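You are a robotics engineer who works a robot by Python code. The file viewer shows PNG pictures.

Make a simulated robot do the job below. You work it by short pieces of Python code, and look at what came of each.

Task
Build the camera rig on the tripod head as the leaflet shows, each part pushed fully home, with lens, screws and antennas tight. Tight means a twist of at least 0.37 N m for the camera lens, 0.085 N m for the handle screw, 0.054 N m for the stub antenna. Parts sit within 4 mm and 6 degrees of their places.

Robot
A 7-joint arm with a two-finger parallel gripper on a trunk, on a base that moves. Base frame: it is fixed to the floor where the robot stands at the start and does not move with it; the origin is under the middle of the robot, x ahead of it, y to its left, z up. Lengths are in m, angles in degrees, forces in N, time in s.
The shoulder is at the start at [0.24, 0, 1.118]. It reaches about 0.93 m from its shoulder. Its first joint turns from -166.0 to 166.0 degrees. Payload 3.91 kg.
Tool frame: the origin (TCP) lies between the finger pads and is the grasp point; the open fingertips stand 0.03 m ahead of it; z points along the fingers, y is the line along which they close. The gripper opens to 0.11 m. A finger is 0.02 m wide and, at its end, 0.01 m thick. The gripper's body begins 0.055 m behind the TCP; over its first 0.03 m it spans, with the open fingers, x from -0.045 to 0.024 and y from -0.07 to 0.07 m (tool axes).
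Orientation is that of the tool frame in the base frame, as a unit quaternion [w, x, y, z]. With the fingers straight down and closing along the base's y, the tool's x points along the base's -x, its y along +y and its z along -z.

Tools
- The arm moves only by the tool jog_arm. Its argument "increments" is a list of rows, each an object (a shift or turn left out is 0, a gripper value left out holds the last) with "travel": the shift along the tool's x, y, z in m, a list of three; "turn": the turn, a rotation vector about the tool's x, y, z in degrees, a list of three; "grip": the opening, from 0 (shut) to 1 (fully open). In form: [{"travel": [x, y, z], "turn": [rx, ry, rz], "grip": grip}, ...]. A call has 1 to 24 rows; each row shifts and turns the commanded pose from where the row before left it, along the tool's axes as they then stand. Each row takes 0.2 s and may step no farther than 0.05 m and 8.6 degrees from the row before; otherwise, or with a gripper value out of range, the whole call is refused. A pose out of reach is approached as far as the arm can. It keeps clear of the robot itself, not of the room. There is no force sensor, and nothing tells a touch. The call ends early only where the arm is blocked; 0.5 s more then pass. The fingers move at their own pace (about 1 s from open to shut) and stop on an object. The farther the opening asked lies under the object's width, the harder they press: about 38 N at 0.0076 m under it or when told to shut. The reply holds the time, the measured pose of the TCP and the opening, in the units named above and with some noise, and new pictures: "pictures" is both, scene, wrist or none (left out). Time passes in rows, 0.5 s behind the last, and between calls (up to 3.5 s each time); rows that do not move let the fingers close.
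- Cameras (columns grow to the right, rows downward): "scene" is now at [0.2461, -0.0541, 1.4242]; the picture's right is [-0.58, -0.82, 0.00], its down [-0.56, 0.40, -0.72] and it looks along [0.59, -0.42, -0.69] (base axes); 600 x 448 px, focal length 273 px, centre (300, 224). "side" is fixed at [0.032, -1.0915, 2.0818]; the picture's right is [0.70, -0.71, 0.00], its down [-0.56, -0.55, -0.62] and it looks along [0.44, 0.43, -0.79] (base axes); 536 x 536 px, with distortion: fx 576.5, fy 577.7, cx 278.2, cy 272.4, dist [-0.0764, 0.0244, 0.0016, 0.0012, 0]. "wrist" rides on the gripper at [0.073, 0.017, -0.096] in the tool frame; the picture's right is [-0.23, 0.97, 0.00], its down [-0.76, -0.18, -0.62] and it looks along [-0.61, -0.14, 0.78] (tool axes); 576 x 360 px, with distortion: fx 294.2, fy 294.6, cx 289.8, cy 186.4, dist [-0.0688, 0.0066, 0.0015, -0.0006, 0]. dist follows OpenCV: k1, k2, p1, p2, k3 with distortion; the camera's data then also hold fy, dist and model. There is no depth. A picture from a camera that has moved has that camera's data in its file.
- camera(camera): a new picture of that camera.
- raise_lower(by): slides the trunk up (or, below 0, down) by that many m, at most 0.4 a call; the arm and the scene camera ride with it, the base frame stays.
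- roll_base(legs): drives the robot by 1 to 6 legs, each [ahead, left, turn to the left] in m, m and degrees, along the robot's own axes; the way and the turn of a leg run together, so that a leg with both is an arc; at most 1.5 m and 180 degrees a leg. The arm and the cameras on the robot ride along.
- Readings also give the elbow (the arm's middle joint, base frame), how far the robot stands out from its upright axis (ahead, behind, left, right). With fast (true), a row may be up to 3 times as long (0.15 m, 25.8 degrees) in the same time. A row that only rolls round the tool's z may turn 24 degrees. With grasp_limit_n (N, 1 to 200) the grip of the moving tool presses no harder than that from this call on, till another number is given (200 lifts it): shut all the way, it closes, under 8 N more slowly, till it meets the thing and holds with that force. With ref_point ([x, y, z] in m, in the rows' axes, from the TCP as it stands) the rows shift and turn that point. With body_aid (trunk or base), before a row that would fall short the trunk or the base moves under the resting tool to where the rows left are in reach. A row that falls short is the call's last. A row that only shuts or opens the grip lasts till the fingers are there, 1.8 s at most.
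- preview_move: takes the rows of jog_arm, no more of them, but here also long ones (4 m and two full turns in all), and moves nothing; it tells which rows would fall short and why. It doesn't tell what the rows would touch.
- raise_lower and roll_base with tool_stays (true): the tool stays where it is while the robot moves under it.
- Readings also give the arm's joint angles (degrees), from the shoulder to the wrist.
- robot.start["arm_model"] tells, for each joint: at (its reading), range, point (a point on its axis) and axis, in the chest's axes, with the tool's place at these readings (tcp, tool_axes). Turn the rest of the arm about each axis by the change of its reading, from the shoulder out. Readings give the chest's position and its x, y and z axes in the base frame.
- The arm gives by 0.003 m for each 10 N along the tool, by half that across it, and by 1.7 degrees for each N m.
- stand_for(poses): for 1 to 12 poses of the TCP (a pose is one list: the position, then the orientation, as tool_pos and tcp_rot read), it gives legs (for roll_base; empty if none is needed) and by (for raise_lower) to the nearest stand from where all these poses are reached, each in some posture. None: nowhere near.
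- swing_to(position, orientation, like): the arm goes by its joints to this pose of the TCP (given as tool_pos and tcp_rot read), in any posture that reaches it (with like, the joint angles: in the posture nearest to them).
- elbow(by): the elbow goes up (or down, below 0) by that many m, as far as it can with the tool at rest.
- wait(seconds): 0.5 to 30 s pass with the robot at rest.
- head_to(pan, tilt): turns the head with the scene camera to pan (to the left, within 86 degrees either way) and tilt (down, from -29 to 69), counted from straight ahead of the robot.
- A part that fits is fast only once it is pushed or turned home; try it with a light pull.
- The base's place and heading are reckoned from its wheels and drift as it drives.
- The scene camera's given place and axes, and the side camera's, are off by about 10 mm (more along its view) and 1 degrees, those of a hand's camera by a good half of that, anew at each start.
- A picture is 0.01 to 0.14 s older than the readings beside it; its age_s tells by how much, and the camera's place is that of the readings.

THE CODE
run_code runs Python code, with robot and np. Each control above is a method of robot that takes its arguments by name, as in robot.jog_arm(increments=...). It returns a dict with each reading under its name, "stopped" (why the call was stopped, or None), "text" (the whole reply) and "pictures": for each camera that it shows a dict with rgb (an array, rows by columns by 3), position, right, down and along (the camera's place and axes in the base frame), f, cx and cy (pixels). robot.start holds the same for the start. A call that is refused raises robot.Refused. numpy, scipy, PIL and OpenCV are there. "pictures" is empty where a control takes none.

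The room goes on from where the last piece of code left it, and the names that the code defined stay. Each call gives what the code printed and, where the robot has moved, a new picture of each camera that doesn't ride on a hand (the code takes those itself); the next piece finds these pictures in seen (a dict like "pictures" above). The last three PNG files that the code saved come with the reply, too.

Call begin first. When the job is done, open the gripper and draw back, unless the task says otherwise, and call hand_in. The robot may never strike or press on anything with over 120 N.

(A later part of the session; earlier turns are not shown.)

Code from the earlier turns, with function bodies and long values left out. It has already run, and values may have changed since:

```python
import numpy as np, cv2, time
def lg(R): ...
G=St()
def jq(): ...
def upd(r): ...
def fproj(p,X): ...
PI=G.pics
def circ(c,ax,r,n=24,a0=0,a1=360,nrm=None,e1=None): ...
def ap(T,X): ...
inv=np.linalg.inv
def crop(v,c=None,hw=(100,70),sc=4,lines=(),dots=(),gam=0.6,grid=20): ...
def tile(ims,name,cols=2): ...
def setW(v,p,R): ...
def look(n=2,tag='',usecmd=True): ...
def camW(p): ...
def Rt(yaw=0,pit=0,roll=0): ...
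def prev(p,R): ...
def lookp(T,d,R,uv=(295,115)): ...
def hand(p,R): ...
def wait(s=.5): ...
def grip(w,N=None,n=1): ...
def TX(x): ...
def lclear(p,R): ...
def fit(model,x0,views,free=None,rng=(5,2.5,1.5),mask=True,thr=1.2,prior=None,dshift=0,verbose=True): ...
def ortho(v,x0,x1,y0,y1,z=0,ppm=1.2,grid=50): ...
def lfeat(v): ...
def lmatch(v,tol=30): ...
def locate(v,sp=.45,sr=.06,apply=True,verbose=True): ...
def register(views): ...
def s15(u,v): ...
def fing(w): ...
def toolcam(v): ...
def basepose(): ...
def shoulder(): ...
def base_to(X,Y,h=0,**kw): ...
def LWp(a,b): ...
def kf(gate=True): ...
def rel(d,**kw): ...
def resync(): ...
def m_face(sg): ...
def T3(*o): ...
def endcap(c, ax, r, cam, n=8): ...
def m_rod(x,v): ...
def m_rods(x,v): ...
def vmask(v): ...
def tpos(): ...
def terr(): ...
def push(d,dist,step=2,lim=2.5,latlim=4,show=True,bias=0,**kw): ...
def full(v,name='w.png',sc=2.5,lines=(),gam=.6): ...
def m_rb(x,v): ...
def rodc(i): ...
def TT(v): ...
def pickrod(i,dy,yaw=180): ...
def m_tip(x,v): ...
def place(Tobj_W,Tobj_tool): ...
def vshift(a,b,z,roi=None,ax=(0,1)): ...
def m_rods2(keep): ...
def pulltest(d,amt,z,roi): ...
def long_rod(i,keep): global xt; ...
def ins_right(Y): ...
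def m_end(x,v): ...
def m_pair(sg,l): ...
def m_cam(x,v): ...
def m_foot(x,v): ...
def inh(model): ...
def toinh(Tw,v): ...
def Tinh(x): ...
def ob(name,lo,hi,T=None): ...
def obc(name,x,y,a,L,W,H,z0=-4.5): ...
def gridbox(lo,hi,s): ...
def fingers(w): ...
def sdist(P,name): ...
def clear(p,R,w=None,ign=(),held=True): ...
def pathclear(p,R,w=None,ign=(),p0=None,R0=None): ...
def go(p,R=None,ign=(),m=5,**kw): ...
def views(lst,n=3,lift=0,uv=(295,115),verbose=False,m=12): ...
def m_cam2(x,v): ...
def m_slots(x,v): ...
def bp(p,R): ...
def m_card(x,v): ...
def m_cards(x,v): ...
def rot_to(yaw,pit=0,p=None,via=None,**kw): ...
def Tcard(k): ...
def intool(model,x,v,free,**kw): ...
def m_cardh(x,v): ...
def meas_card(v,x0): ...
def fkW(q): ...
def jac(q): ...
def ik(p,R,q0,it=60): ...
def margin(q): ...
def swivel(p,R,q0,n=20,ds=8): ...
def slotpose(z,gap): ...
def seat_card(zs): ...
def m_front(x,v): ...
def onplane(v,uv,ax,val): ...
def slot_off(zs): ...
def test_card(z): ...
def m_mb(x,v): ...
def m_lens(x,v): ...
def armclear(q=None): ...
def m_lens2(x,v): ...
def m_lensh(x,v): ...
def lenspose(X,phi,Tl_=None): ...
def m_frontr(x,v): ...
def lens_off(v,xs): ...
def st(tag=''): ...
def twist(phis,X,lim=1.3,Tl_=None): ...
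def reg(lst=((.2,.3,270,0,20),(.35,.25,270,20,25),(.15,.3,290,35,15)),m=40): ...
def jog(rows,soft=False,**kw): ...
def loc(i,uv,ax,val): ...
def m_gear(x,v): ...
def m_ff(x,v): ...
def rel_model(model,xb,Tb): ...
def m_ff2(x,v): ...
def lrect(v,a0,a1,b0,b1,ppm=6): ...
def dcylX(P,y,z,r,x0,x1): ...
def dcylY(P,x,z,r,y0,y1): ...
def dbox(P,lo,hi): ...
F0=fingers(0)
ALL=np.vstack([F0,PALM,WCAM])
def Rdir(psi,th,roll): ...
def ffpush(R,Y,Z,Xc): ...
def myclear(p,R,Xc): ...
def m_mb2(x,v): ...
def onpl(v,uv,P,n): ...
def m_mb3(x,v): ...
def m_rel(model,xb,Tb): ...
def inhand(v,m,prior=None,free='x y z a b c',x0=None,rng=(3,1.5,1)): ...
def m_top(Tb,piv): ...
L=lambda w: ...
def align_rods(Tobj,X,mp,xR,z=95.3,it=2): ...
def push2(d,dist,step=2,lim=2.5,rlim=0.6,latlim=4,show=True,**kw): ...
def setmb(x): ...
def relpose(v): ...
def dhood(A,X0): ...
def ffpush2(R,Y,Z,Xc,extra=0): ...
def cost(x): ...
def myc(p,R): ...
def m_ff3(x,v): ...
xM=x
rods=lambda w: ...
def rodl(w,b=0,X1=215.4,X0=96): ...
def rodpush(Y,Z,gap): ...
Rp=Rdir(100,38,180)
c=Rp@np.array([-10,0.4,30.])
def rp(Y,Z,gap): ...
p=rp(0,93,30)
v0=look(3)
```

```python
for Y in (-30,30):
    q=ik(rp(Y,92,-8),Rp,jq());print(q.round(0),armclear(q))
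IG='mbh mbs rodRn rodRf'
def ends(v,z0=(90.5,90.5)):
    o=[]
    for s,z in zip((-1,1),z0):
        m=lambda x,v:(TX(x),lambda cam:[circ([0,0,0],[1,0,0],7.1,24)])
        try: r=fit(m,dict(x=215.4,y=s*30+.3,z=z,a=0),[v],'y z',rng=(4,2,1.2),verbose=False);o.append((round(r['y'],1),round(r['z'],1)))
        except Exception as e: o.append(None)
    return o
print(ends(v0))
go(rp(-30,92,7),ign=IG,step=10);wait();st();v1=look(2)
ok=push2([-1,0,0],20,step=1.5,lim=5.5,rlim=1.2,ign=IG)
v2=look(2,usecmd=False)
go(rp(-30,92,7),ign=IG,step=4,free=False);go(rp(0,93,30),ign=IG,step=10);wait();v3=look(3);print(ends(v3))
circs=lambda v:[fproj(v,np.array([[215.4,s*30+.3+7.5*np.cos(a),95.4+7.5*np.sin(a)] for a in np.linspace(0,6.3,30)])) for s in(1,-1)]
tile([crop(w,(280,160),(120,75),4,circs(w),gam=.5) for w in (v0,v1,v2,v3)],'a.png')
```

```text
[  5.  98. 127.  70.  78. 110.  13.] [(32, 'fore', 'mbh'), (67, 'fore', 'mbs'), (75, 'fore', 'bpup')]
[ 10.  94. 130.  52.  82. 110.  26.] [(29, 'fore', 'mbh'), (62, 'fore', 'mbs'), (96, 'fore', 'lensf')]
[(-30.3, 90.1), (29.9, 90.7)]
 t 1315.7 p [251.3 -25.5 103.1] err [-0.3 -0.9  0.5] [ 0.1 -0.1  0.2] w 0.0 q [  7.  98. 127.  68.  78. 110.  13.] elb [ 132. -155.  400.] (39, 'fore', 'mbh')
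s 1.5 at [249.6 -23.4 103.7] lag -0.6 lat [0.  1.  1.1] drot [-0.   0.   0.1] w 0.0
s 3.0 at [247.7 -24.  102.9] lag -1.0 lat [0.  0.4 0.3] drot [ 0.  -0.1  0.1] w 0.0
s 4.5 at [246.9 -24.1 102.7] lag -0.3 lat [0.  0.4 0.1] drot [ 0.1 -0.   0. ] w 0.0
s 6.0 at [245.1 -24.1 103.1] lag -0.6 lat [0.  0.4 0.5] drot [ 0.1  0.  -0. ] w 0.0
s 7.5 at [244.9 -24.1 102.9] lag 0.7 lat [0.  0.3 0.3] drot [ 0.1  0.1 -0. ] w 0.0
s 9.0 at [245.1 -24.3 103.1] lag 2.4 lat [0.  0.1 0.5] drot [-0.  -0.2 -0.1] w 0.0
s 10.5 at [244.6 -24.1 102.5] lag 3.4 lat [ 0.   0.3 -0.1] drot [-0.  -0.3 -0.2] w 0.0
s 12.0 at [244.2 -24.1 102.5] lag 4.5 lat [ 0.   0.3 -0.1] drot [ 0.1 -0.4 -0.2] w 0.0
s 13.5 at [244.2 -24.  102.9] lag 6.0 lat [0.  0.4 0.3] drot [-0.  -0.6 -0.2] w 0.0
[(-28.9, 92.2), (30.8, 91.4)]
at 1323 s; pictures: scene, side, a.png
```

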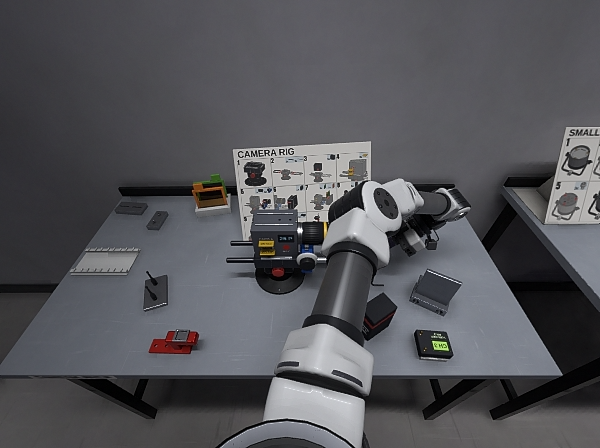

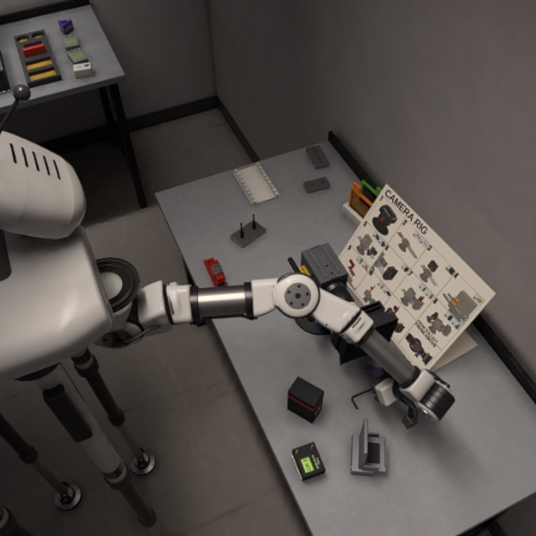

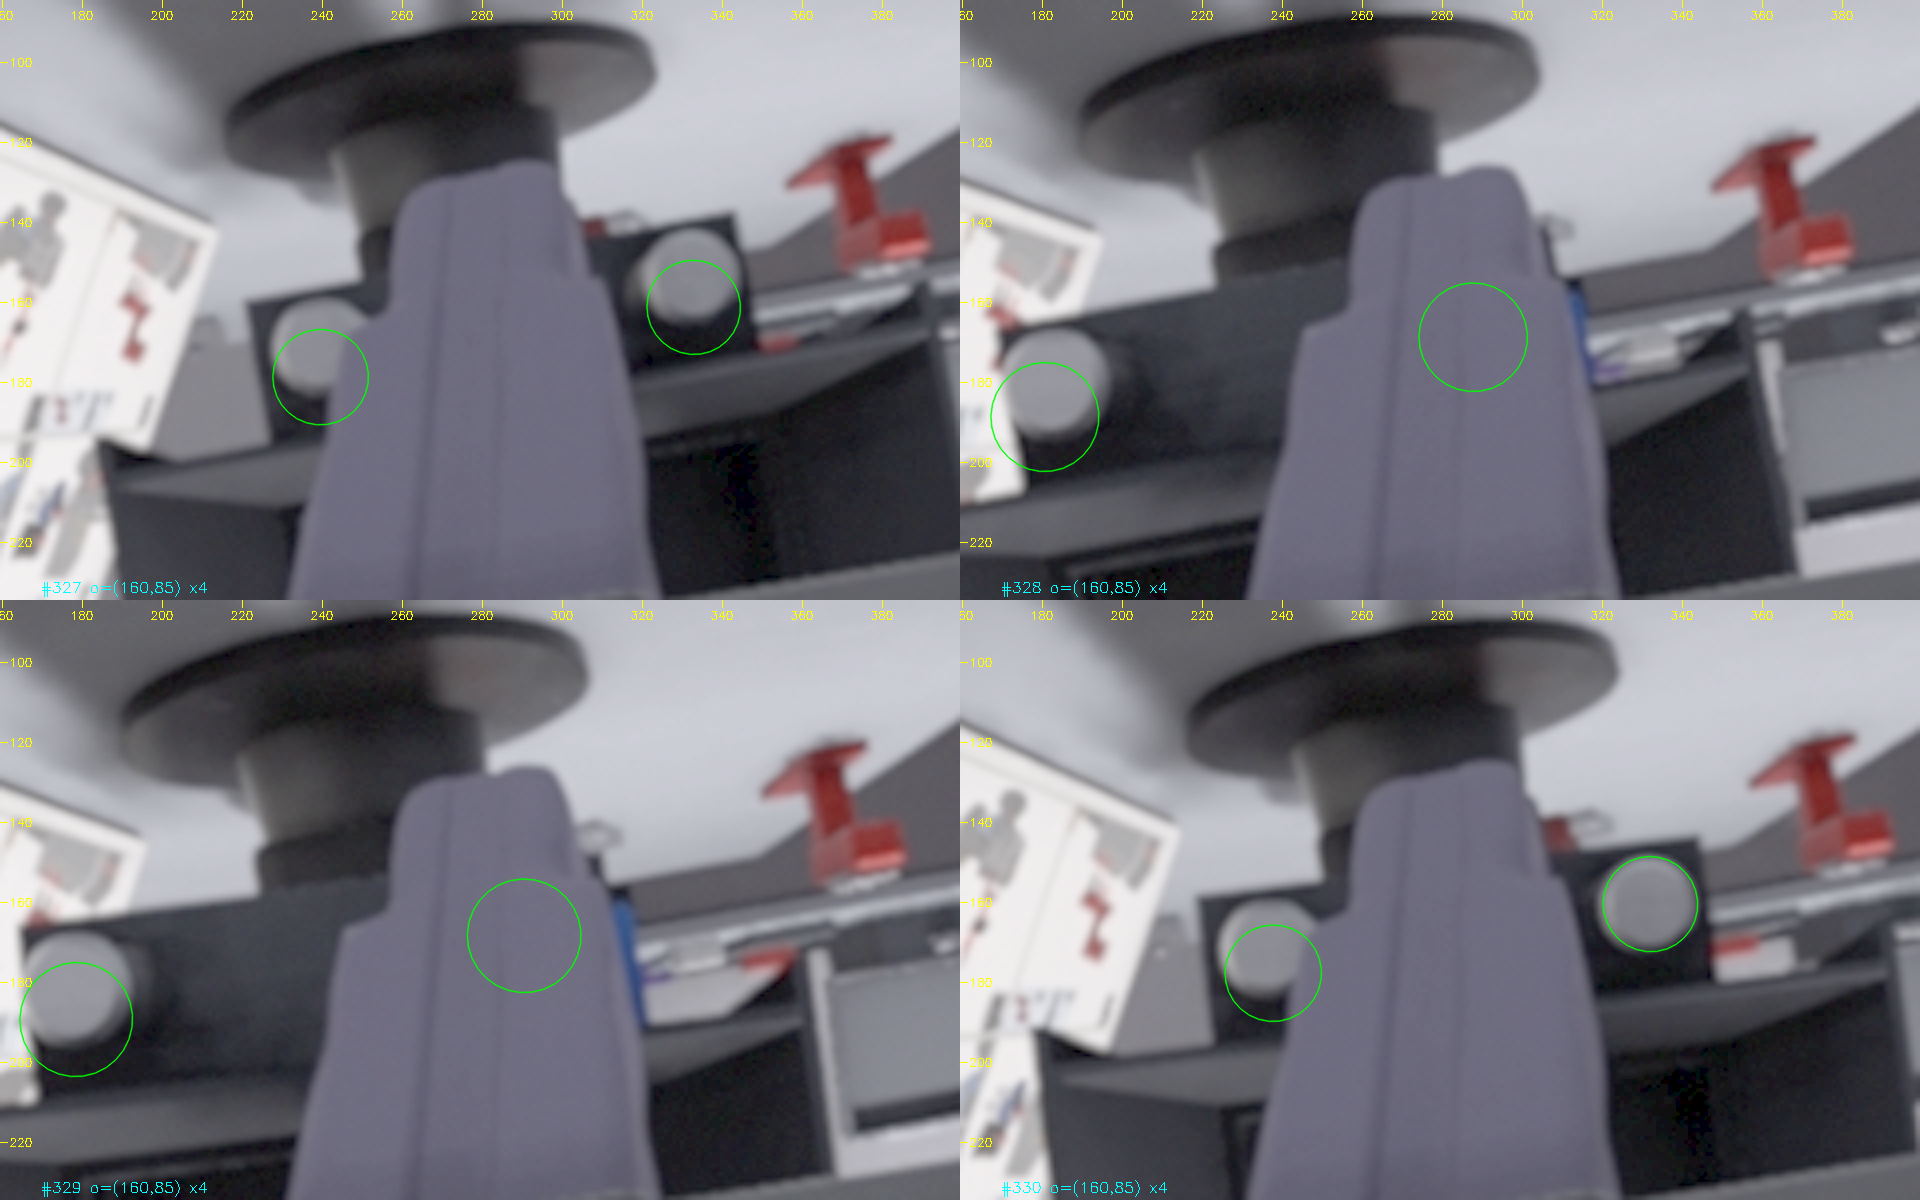

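```python
go(rp(30,92.5,7),ign=IG,step=10);wait();st();v1=look(2)
ok=push2([-1,0,0],20,step=1.5,lim=5.5,rlim=1.2,ign=IG)
v2=look(2,usecmd=False)
go(rp(30,92.5,7),ign=IG,step=4,free=False);go(rp(0,93,30),ign=IG,step=10);wait();v3=look(3);print(ends(v3,(95,95)))
tile([crop(w,(290,160),(120,75),4,circs(w),gam=.5) for w in (v1,v2,v3)],'a.png')
```

```text
t 1324.3 p [250.8  33.7 103.9] err [-0.8 -1.7  0.7] [ 0.2 -0.1  0. ] w 0.0 q [ 12.  93. 129.  49.  82. 111.  26.] elb [ 165. -162.  371.] (34, 'fore', 'mbh')
s 1.5 at [250.2  35.6 103.3] lag -0.0 lat [0.  0.1 0.2] drot [-0.  -0.1 -0. ] w 0.0
s 3.0 at [248.3  34.  102.4] lag -0.4 lat [ 0.  -1.5 -0.7] drot [-0.1  0.  -0. ] w 0.0
s 4.5 at [246.9  35.2 102.9] lag -0.3 lat [ 0.  -0.4 -0.2] drot [-0.1 -0.  -0. ] w 0.0
s 6.0 at [246.   35.  103.3] lag 0.3 lat [ 0.  -0.6  0.2] drot [-0.1 -0.1 -0. ] w 0.0
s 7.5 at [245.9  36.  103.4] lag 1.8 lat [0.  0.4 0.3] drot [-0.  -0.2 -0.1] w 0.0
s 9.0 at [244.7  35.9 103.8] lag 2.0 lat [0.  0.3 0.7] drot [ 0.  -0.2 -0.2] w 0.0
s 10.5 at [244.6  35.9 103.7] lag 3.4 lat [0.  0.4 0.6] drot [-0.  -0.3 -0.2] w 0.0
s 12.0 at [245.3  35.2 103.5] lag 5.6 lat [ 0.  -0.3  0.4] drot [-0.1 -0.3 -0.1] w 0.0
[(-29.7, 95.1), (30.6, 93.8)]
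at 1331 s; pictures: scene, side, a.png
```

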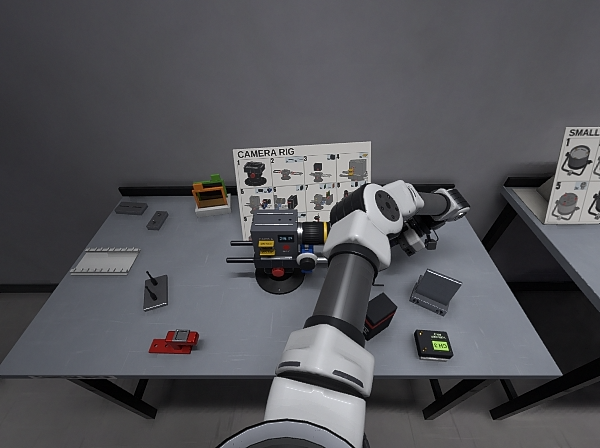

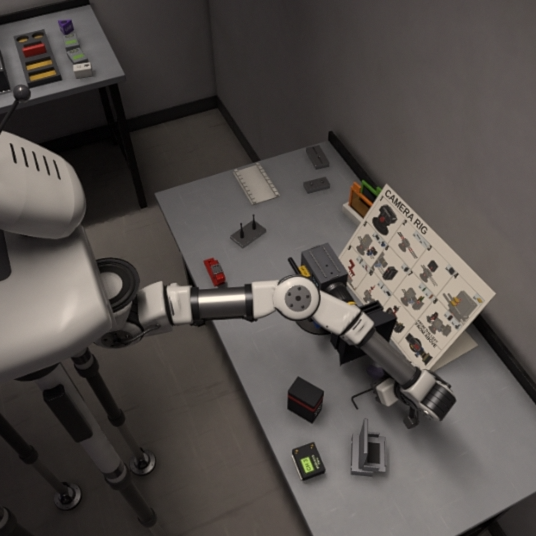

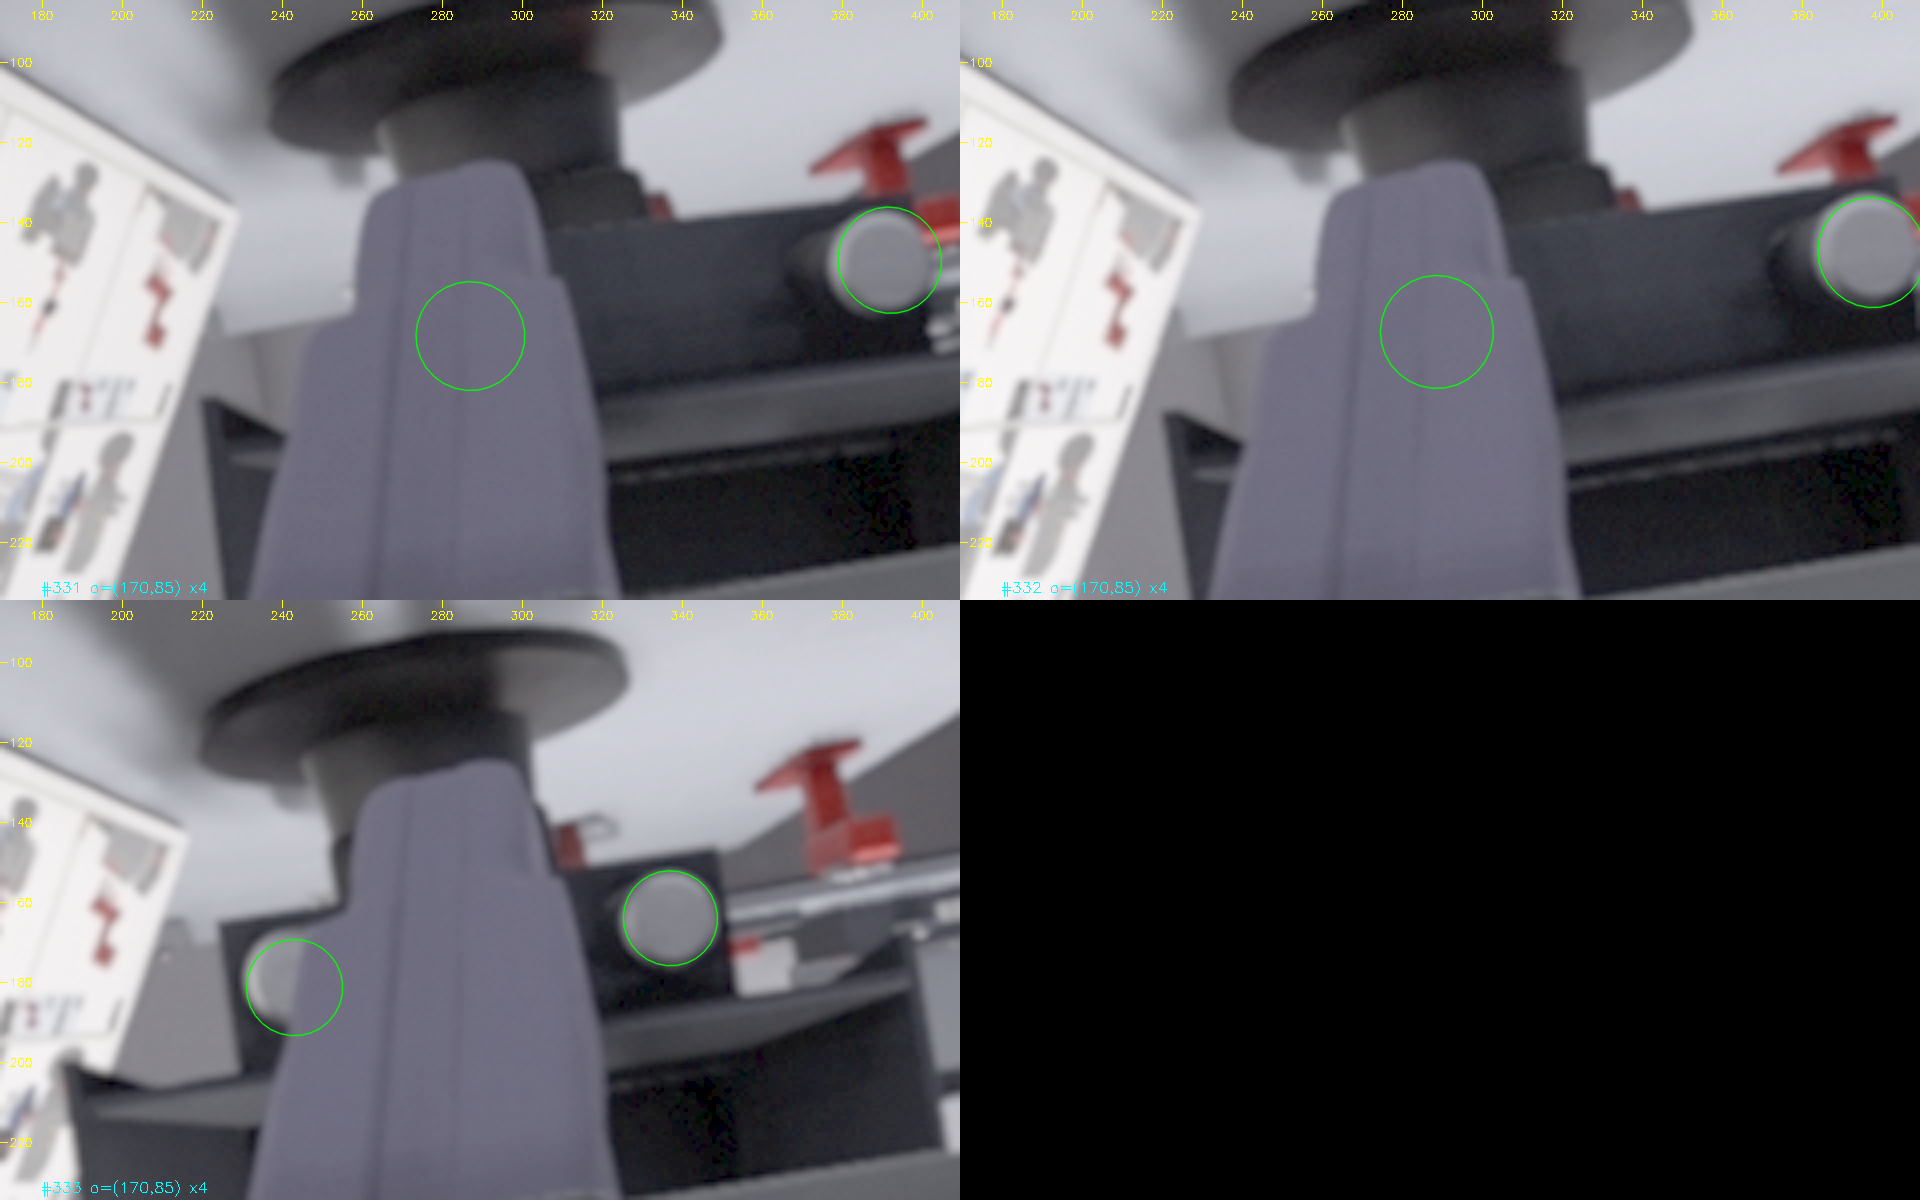

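```python
ws=[]
for Y in (-14,16):
    go(rp(Y,93,32),ign=IG,step=10);wait();ws.append(look(3));print(ends(ws[-1],(95,94.5)))
grip(30,N=200);go(rp(0,93,40),ign=IG,step=10);grip(100);wait();ws.append(look(3));print(ends(ws[-1],(95,94.5)));st()
tile([crop(w,(290,165),(120,60),4,circs(w),gam=.5) for w in ws],'a.png')
```

```text
[(-30.0, 95.6), (30.8, 93.3)]
[(-29.1, 95.1), (30.3, 94.5)]
[(-29.4, 95.2), (30.4, 93.3)]
 t 1336.4 p [283.7   6.1 103.6] err [-0.9  0.5  0. ] [ 0.1 -0.   0. ] w 100.1 q [ 14.  94. 127.  52.  80. 113.  21.] elb [ 179. -166.  373.] (49, 'fore', 'mbh')
at 1336 s; pictures: scene, side, a.png
```

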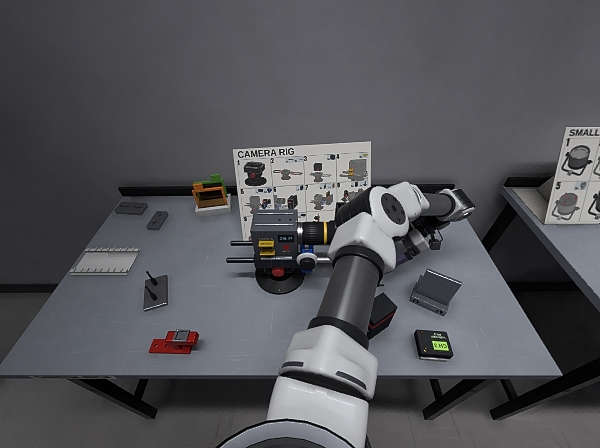

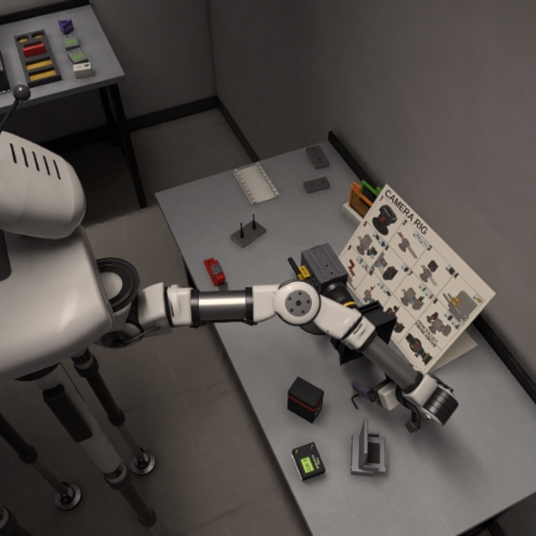

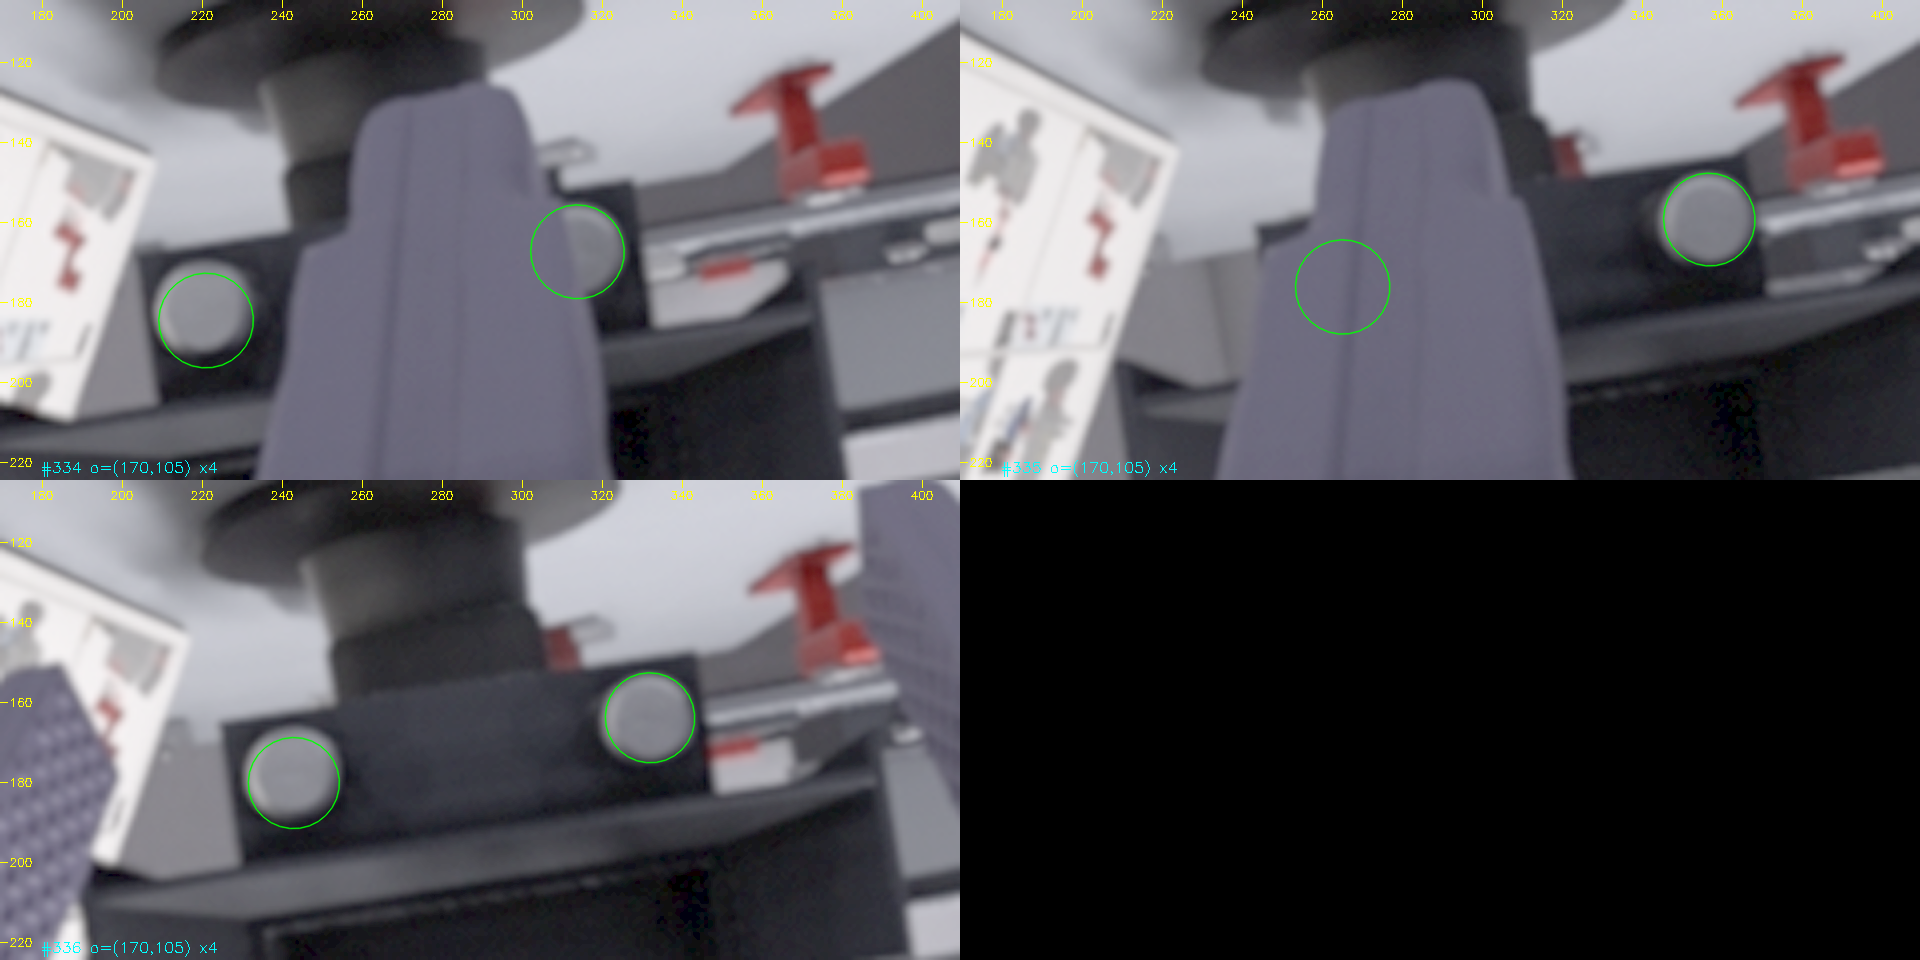

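```python
grip(0,N=30,n=2)
go(rp(30,94,7),ign=IG,step=10);wait()
ok=push2([-1,0,0],20,step=1.5,lim=4.5,rlim=1.2,ign=IG)
v1=look(2,usecmd=False)
ok=push2([-.7,0,.7],4,step=1,lim=8,rlim=1.2,latlim=6,ign=IG);wait(1)
v2=look(2,usecmd=False)
go(rp(30,96,7),ign=IG,step=3,free=False);go(rp(-14,93,32),ign=IG,step=10);wait();v3=look(3);print(ends(v3,(95,95)))
tile([crop(w,(290,160),(120,75),4,circs(w),gam=.5) for w in (v1,v2,v3)],'a.png')
```

```text
s 1.5 at [250.   35.3 103.7] lag -0.2 lat [ 0.  -0.3 -0.9] drot [ 0.1 -0.   0. ] w 0.1
s 3.0 at [248.6  35.6 104.5] lag -0.1 lat [ 0.  -0.  -0.1] drot [0.  0.1 0. ] w 0.1
s 4.5 at [247.4  35.3 104.5] lag 0.2 lat [ 0.  -0.2 -0. ] drot [-0.   0.1 -0. ] w 0.1
s 6.0 at [244.6  36.7 104.4] lag -1.1 lat [ 0.   1.1 -0.2] drot [-0.   0.1  0. ] w 0.1
s 7.5 at [244.4  36.6 104.5] lag 0.3 lat [ 0.   1.1 -0.1] drot [-0.  0. -0.] w 0.1
s 9.0 at [245.8  35.8 104.7] lag 3.2 lat [0.  0.3 0.2] drot [ 0.1 -0.1 -0.2] w 0.1
s 10.5 at [245.7  35.8 104.7] lag 4.5 lat [0.  0.2 0.1] drot [ 0.  -0.1 -0.2] w 0.1
s 1.0 at [245.6  35.8 104.8] lag 4.0 lat [2.3 0.2 2.3] drot [-0.  -0.1 -0.1] w 0.1
s 2.0 at [245.3  36.1 105.5] lag 4.2 lat [2.5 0.5 2.5] drot [-0.1 -0.2 -0.1] w 0.1
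s 3.0 at [244.7  35.3 105.1] lag 5.1 lat [ 2.  -0.2  2. ] drot [-0.  -0.4 -0.1] w 0.1
s 4.0 at [244.2  35.1 105.4] lag 5.6 lat [ 1.9 -0.4  1.9] drot [-0.1 -0.5 -0.1] w 0.1
[(-29.6, 95.0), (30.7, 95.3)]
at 1351 s; pictures: scene, side, a.png
```

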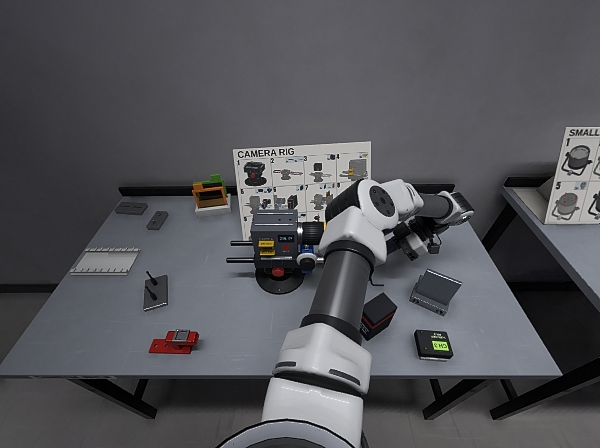

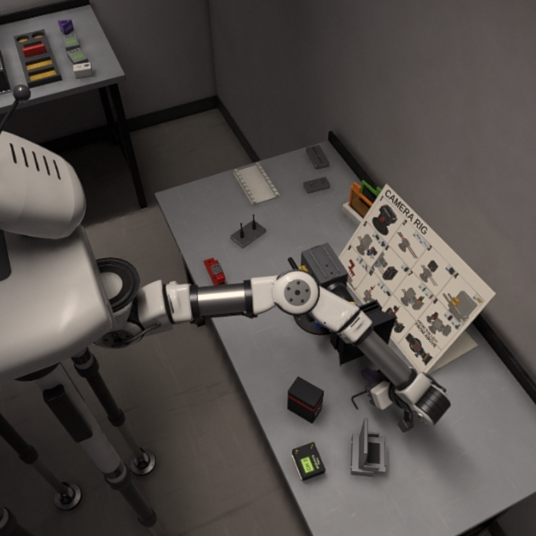

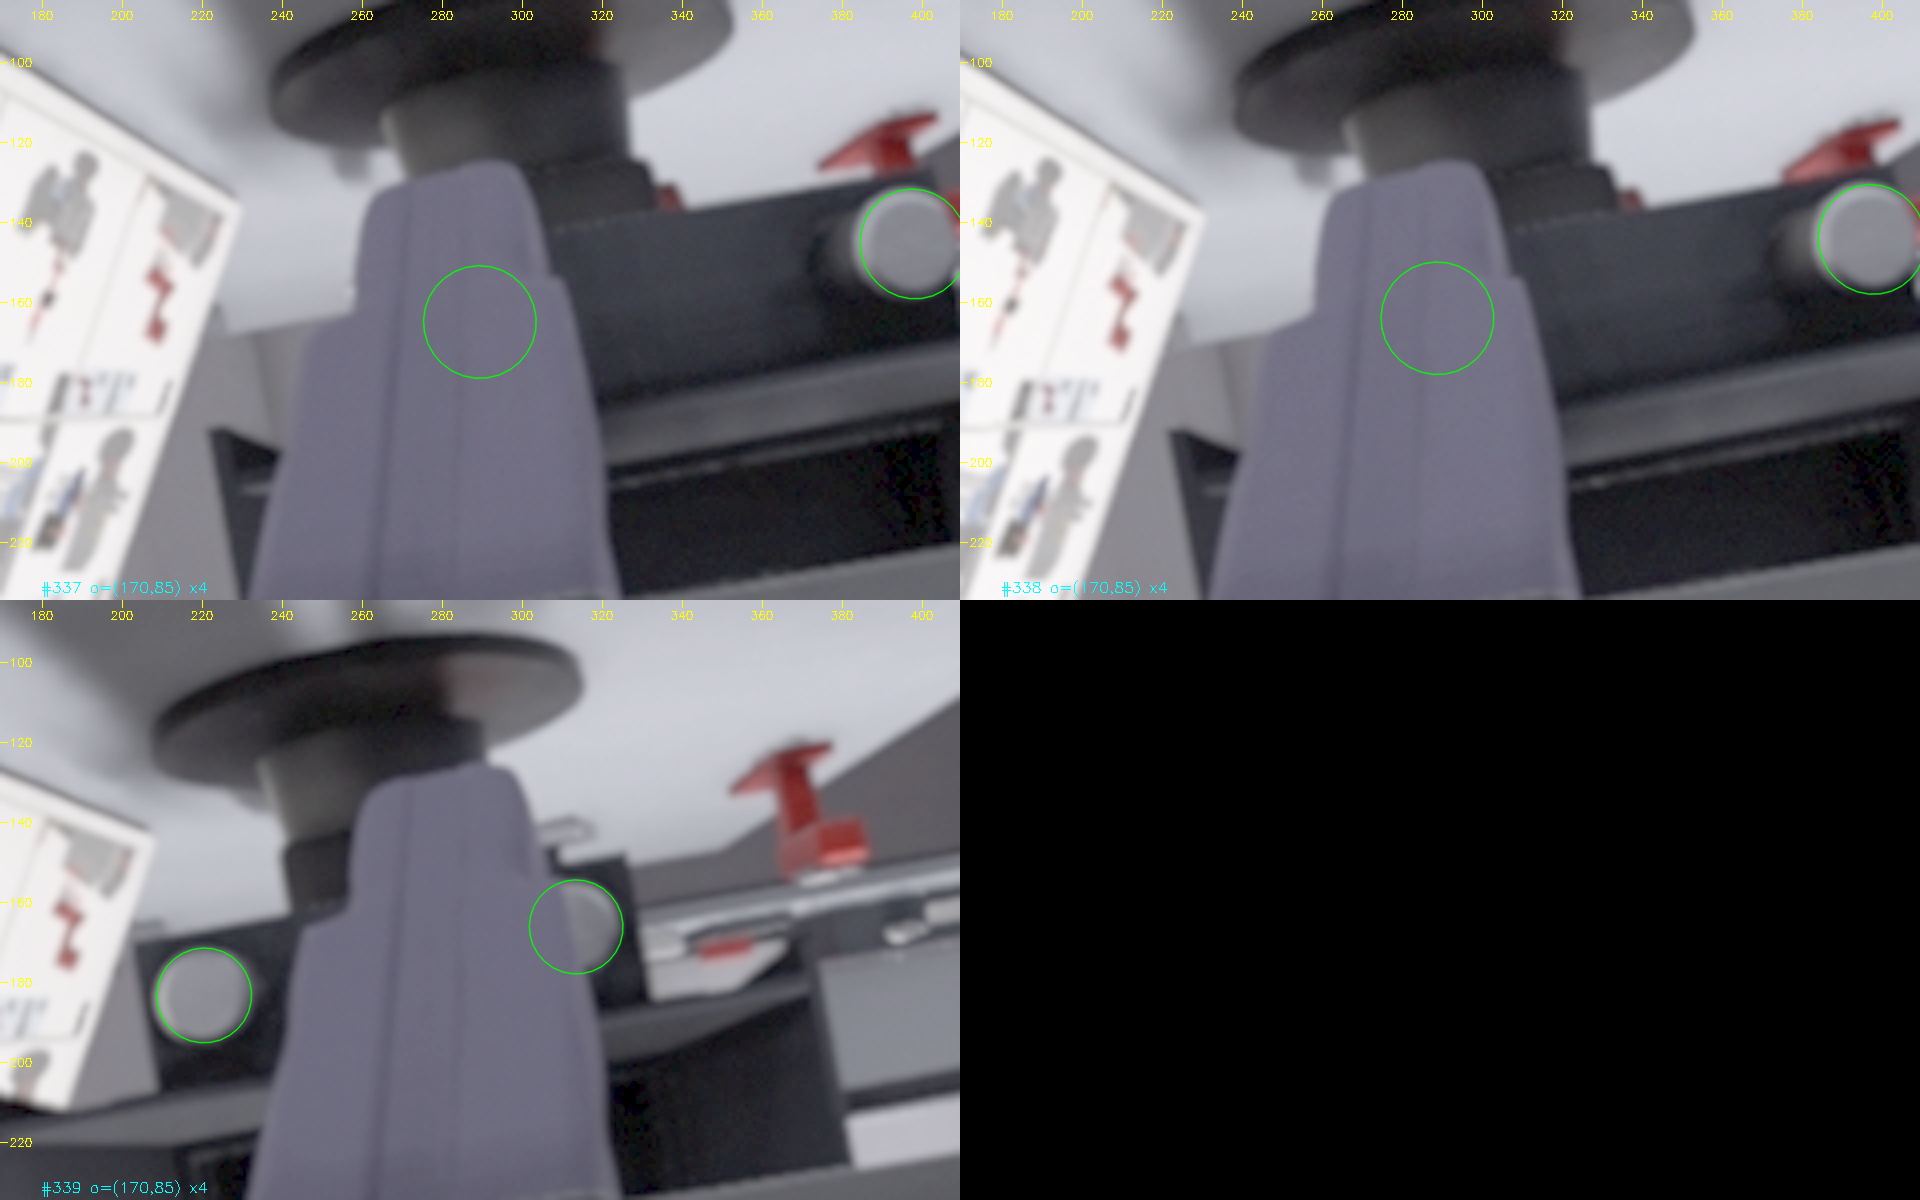

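```python
R2=Rdir(97,21,180);c2=R2@np.array([-10,0.4,30.])
def bp(X,Z=91): return np.array([X,0.3,Z])-c2
for X in (235,195,186):
    p=bp(X);A=ALL@R2.T+p;print(p.round(1),clear(p,R2,0,ign=('mbh','rodRn','rodRf')),round(dhood(A,152.3),1),round(min(dcylX(A,s*30,95.5,7.5,59,216) for s in(1,-1)),1))
    q=ik(p,R2,jq());print(q.round(0),armclear(q),prev(p,R2))
print(ap(inv(TX(dict(xM,x=151.8,z=92.2,b=1.64))),onpl(PI[321],(287,90),[0,-44.2,0],np.array([0,1.,0]))),ap(inv(TX(dict(xM,x=151.8,z=92.2,b=1.64))),onpl(PI[321],(341,79),[0,-44.2,0],np.array([0,1.,0]))))
```

```text
[266.3   4.5  92.4] [(np.float64(0.4), 'wcam', 'bplate'), (np.float64(21.0), 'palm', 'bpup'), (np.float64(26.6), 'wcam', 'table')] 21.5 21.6
[ 21.  88. 136.  42.  86. 121.  29.] [(37, 'fore', 'mbh'), (42, 'fore', 'bpup'), (79, 'fore', 'mbs')] every row is in reach
[226.3   4.5  92.4] [(np.float64(4.9), 'wcam', 'bplate'), (np.float64(15.9), 'fing', 'mbs'), (np.float64(26.6), 'wcam', 'table')] 5.6 3.3
[ 14.  91. 136.  53.  86. 119.  25.] [(12, 'fore', 'mbh'), (44, 'fore', 'bpup'), (53, 'fore', 'mbs')] every row is in reach
[217.3   4.5  92.4] [(np.float64(6.9), 'fing', 'mbs'), (np.float64(9.8), 'wcam', 'bplate'), (np.float64(26.6), 'wcam', 'table')] 2.3 2.3
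[ 13.  92. 136.  55.  86. 119.  24.] [(7, 'fore', 'mbh'), (45, 'fore', 'bpup'), (48, 'fore', 'mbs')] every row is in reach
[ 39.455  -43.8453 -11.6999] [  0.5108 -43.9203 -11.7968]
at 1351 s; pictures: scene, side
```

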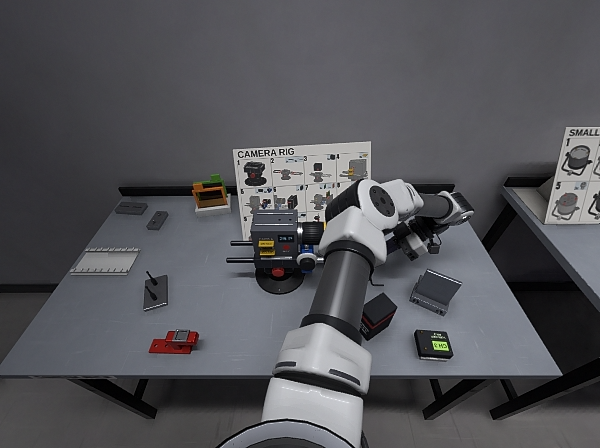

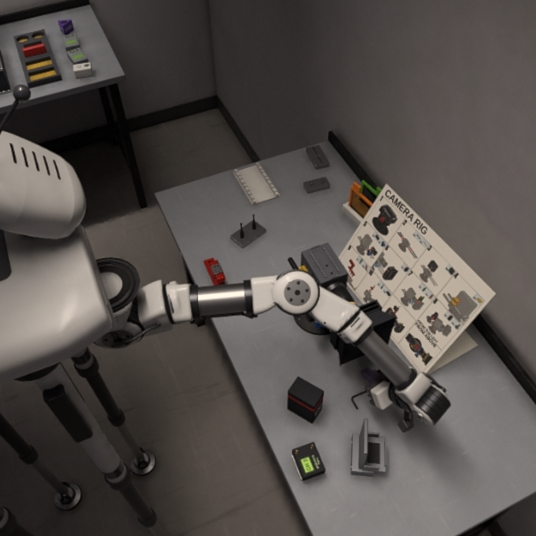

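```python
go(rp(10,120,45),ign=IG,step=15)
r=upd(robot.raise_lower(by=0.10));wait(1);resync();st()
R2=Rdir(100,24,180);c2=R2@np.array([-10,0.4,30.])
def bp(X,Z=89): return np.array([X,-1.5,Z])-c2
go(bp(240)+[0,0,60],R2);st()
for X in (235,197,188):
    p=bp(X);A=ALL@R2.T+p;print(p.round(1),clear(p,R2,0,ign=('mbh','rodRn','rodRf')),round(dhood(A,152.3),1),round(min(dcylX(A,s*30,95.5,7.5,59,216) for s in(1,-1)),1))
    q=ik(p,R2,jq());print(q.round(0),armclear(q),prev(p,R2))
```

```text
t 1353.9 p [290.1  16.3 173.7] err [ 0.7 -0.4  0.2] [0.1 0.1 0. ] w 0.1 q [ 15.  95. 127.  49.  81. 115.  24.] elb [ 183. -168.  424.] (100, 'fore', 'mbh')
kf: large error [-1.1 -1.   1.3 -2.   0.5 -0.6]
 t 1354.9 p [272.3   3.8 153.4] err [ 1.3 -0.6  1.3] [ 0.3 -2.1 -0.6] w 0.1 q [ 23.  95. 147.  45.  70. 115.  28.] elb [ 220. -184.  414.] (89, 'fore', 'mbh')
[265.9   4.4  92.1] [(np.float64(6.1), 'wcam', 'bplate'), (np.float64(25.6), 'palm', 'bpup'), (np.float64(32.3), 'wcam', 'table')] 22.8 22.6
[ 27.  84. 149.  32.  72. 115.  31.] [(53, 'fore', 'bpup'), (56, 'fore', 'mbh'), (92, 'fore', 'bplate')] every row is in reach
[227.9   4.4  92.1] [(np.float64(12.7), 'wcam', 'bplate'), (np.float64(17.4), 'fing', 'mbs'), (np.float64(32.3), 'wcam', 'table')] 6.1 4.2
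[ 21.  89. 149.  45.  72. 111.  26.] [(35, 'fore', 'mbh'), (57, 'fore', 'bpup'), (77, 'fore', 'mbs')] every row is in reach
[218.9   4.4  92.1] [(np.float64(8.4), 'fing', 'mbs'), (np.float64(14.5), 'wcam', 'bplate'), (np.float64(32.3), 'wcam', 'table')] 2.3 2.7
[ 19.  90. 149.  48.  72. 110.  25.] [(30, 'fore', 'mbh'), (57, 'fore', 'bpup'), (73, 'fore', 'mbs')] every row is in reach
at 1355 s; pictures: scene, side
```

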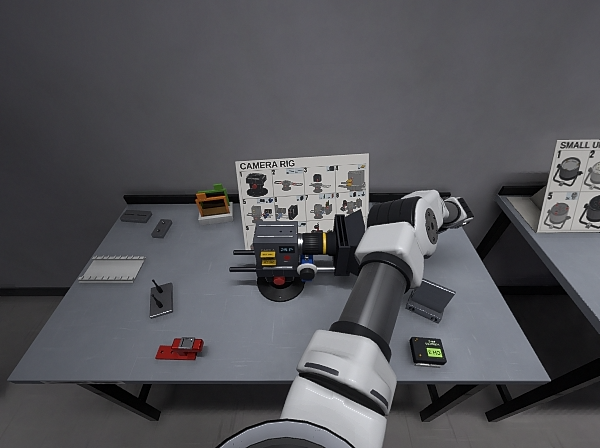

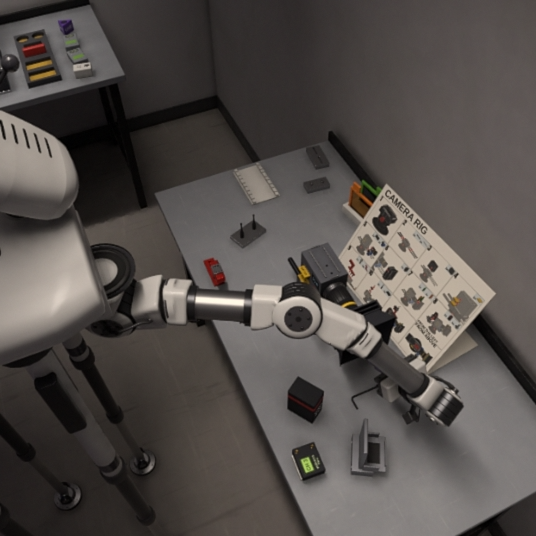

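```python
print(G.last['text'][-400:])
go(bp(232)+[0,0,15],R2,ign=IG,step=12);st()
go(bp(222),R2,ign=IG,step=8);wait();st()
e,r=terr()
if np.linalg.norm(r)<.7:
    go(bp(200),R2,ign=IG,step=6);wait();st();v0=look(3)
    ok=push2([-1,0,0],22,step=1,lim=6,rlim=1.3,ign=IG)
    v1=look(2,usecmd=False)
    go(bp(200),R2,ign=IG,step=3,free=False);wait();v2=look(3)
    tile([crop(w,(290,150),(160,100),3,circs(w),gam=.5) for w in (v0,v1,v2)],'a.png')
```

```text
69.7, 115.1, 27.5]
elbow: [0.4944, -0.7113, 1.1678]
joints allow a turn about the tool's z of: [140.0, -200.0]
trunk travel left (down, up): [-0.682, 0.0]
robot x, y, heading: [0.0429, -0.3397, -23.4]
stands out: [0.838, 0.34, 0.34, 0.449]
chest position: [0.1701, -0.3949, 1.166]
chest axes: [[0.9171, -0.3987, -0.0001], [0.3987, 0.9171, -0.0002], [0.0002, 0.0001, 1.0]]
head pan, tilt: [0.0, 45.0]
kf: large error [ 0.1 -3.2  0.  -2.1  0.6 -0.5]
 t 1356.1 p [265.8   5.8 107.1] err [2.9 1.4 0. ] [ 0.3 -2.2 -0.5] w 0.1 q [ 23.  87. 142.  39.  77. 115.  28.] elb [ 218. -187.  369.] (56, 'fore', 'mbh')
kf: large error [-0.8 -3.7  0.7 -2.1  0.6 -0.5]
 t 1357.6 p [256.8   5.   93. ] err [3.9 0.6 0.9] [ 0.3 -2.2 -0.6] w 0.1 q [ 21.  85. 139.  39.  80. 114.  27.] elb [ 211. -185.  360.] (43, 'fore', 'mbh')
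at 1358 s; pictures: scene, side
```

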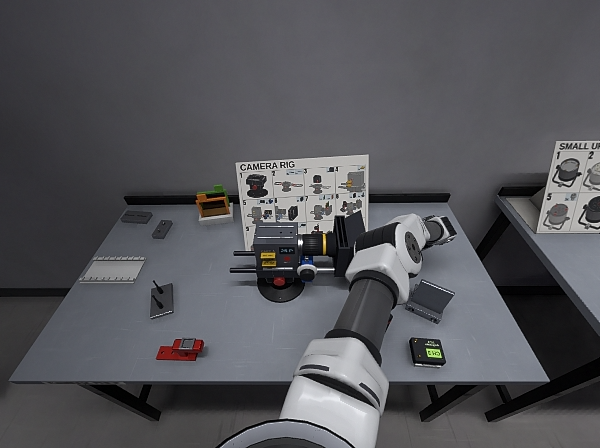

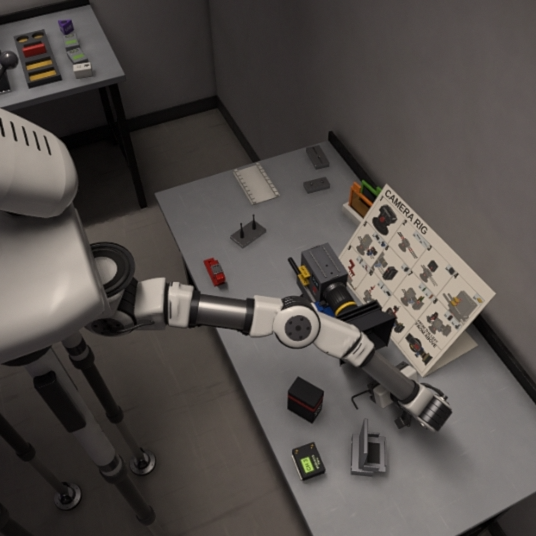

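```python
wait(1);resync();st()
go(bp(222),R2,ign=IG,step=6);wait();st()
e,r=terr()
if np.linalg.norm(r)<.7:
    go(bp(200),R2,ign=IG,step=6);wait();st();v0=look(3)
    tile([crop(w,(290,150),(160,100),4,circs(w),gam=.5) for w in (v0,)],'a.png')
```

```text
t 1358.6 p [256.8   5.   93. ] err [ 0.4 -0.1  0.6] [ 0.   0.1 -0. ] w 0.1 q [ 21.  85. 139.  39.  80. 114.  27.] elb [ 211. -185.  360.] (43, 'fore', 'mbh')
 t 1359.7 p [253.2   4.   92.2] err [ 0.2 -0.2 -0.1] [0.1 0.2 0. ] w 0.1 q [ 23.  85. 143.  37.  77. 115.  28.] elb [ 219. -188.  354.] (44, 'fore', 'mbh')
 t 1361.3 p [231.8   4.3  92.1] err [0.5 0.  0. ] [0.2 0.3 0. ] w 0.1 q [ 18.  86. 140.  44.  81. 115.  25.] elb [ 193. -176.  366.] (27, 'fore', 'mbh')
at 1361 s; pictures: scene, side, a.png
```

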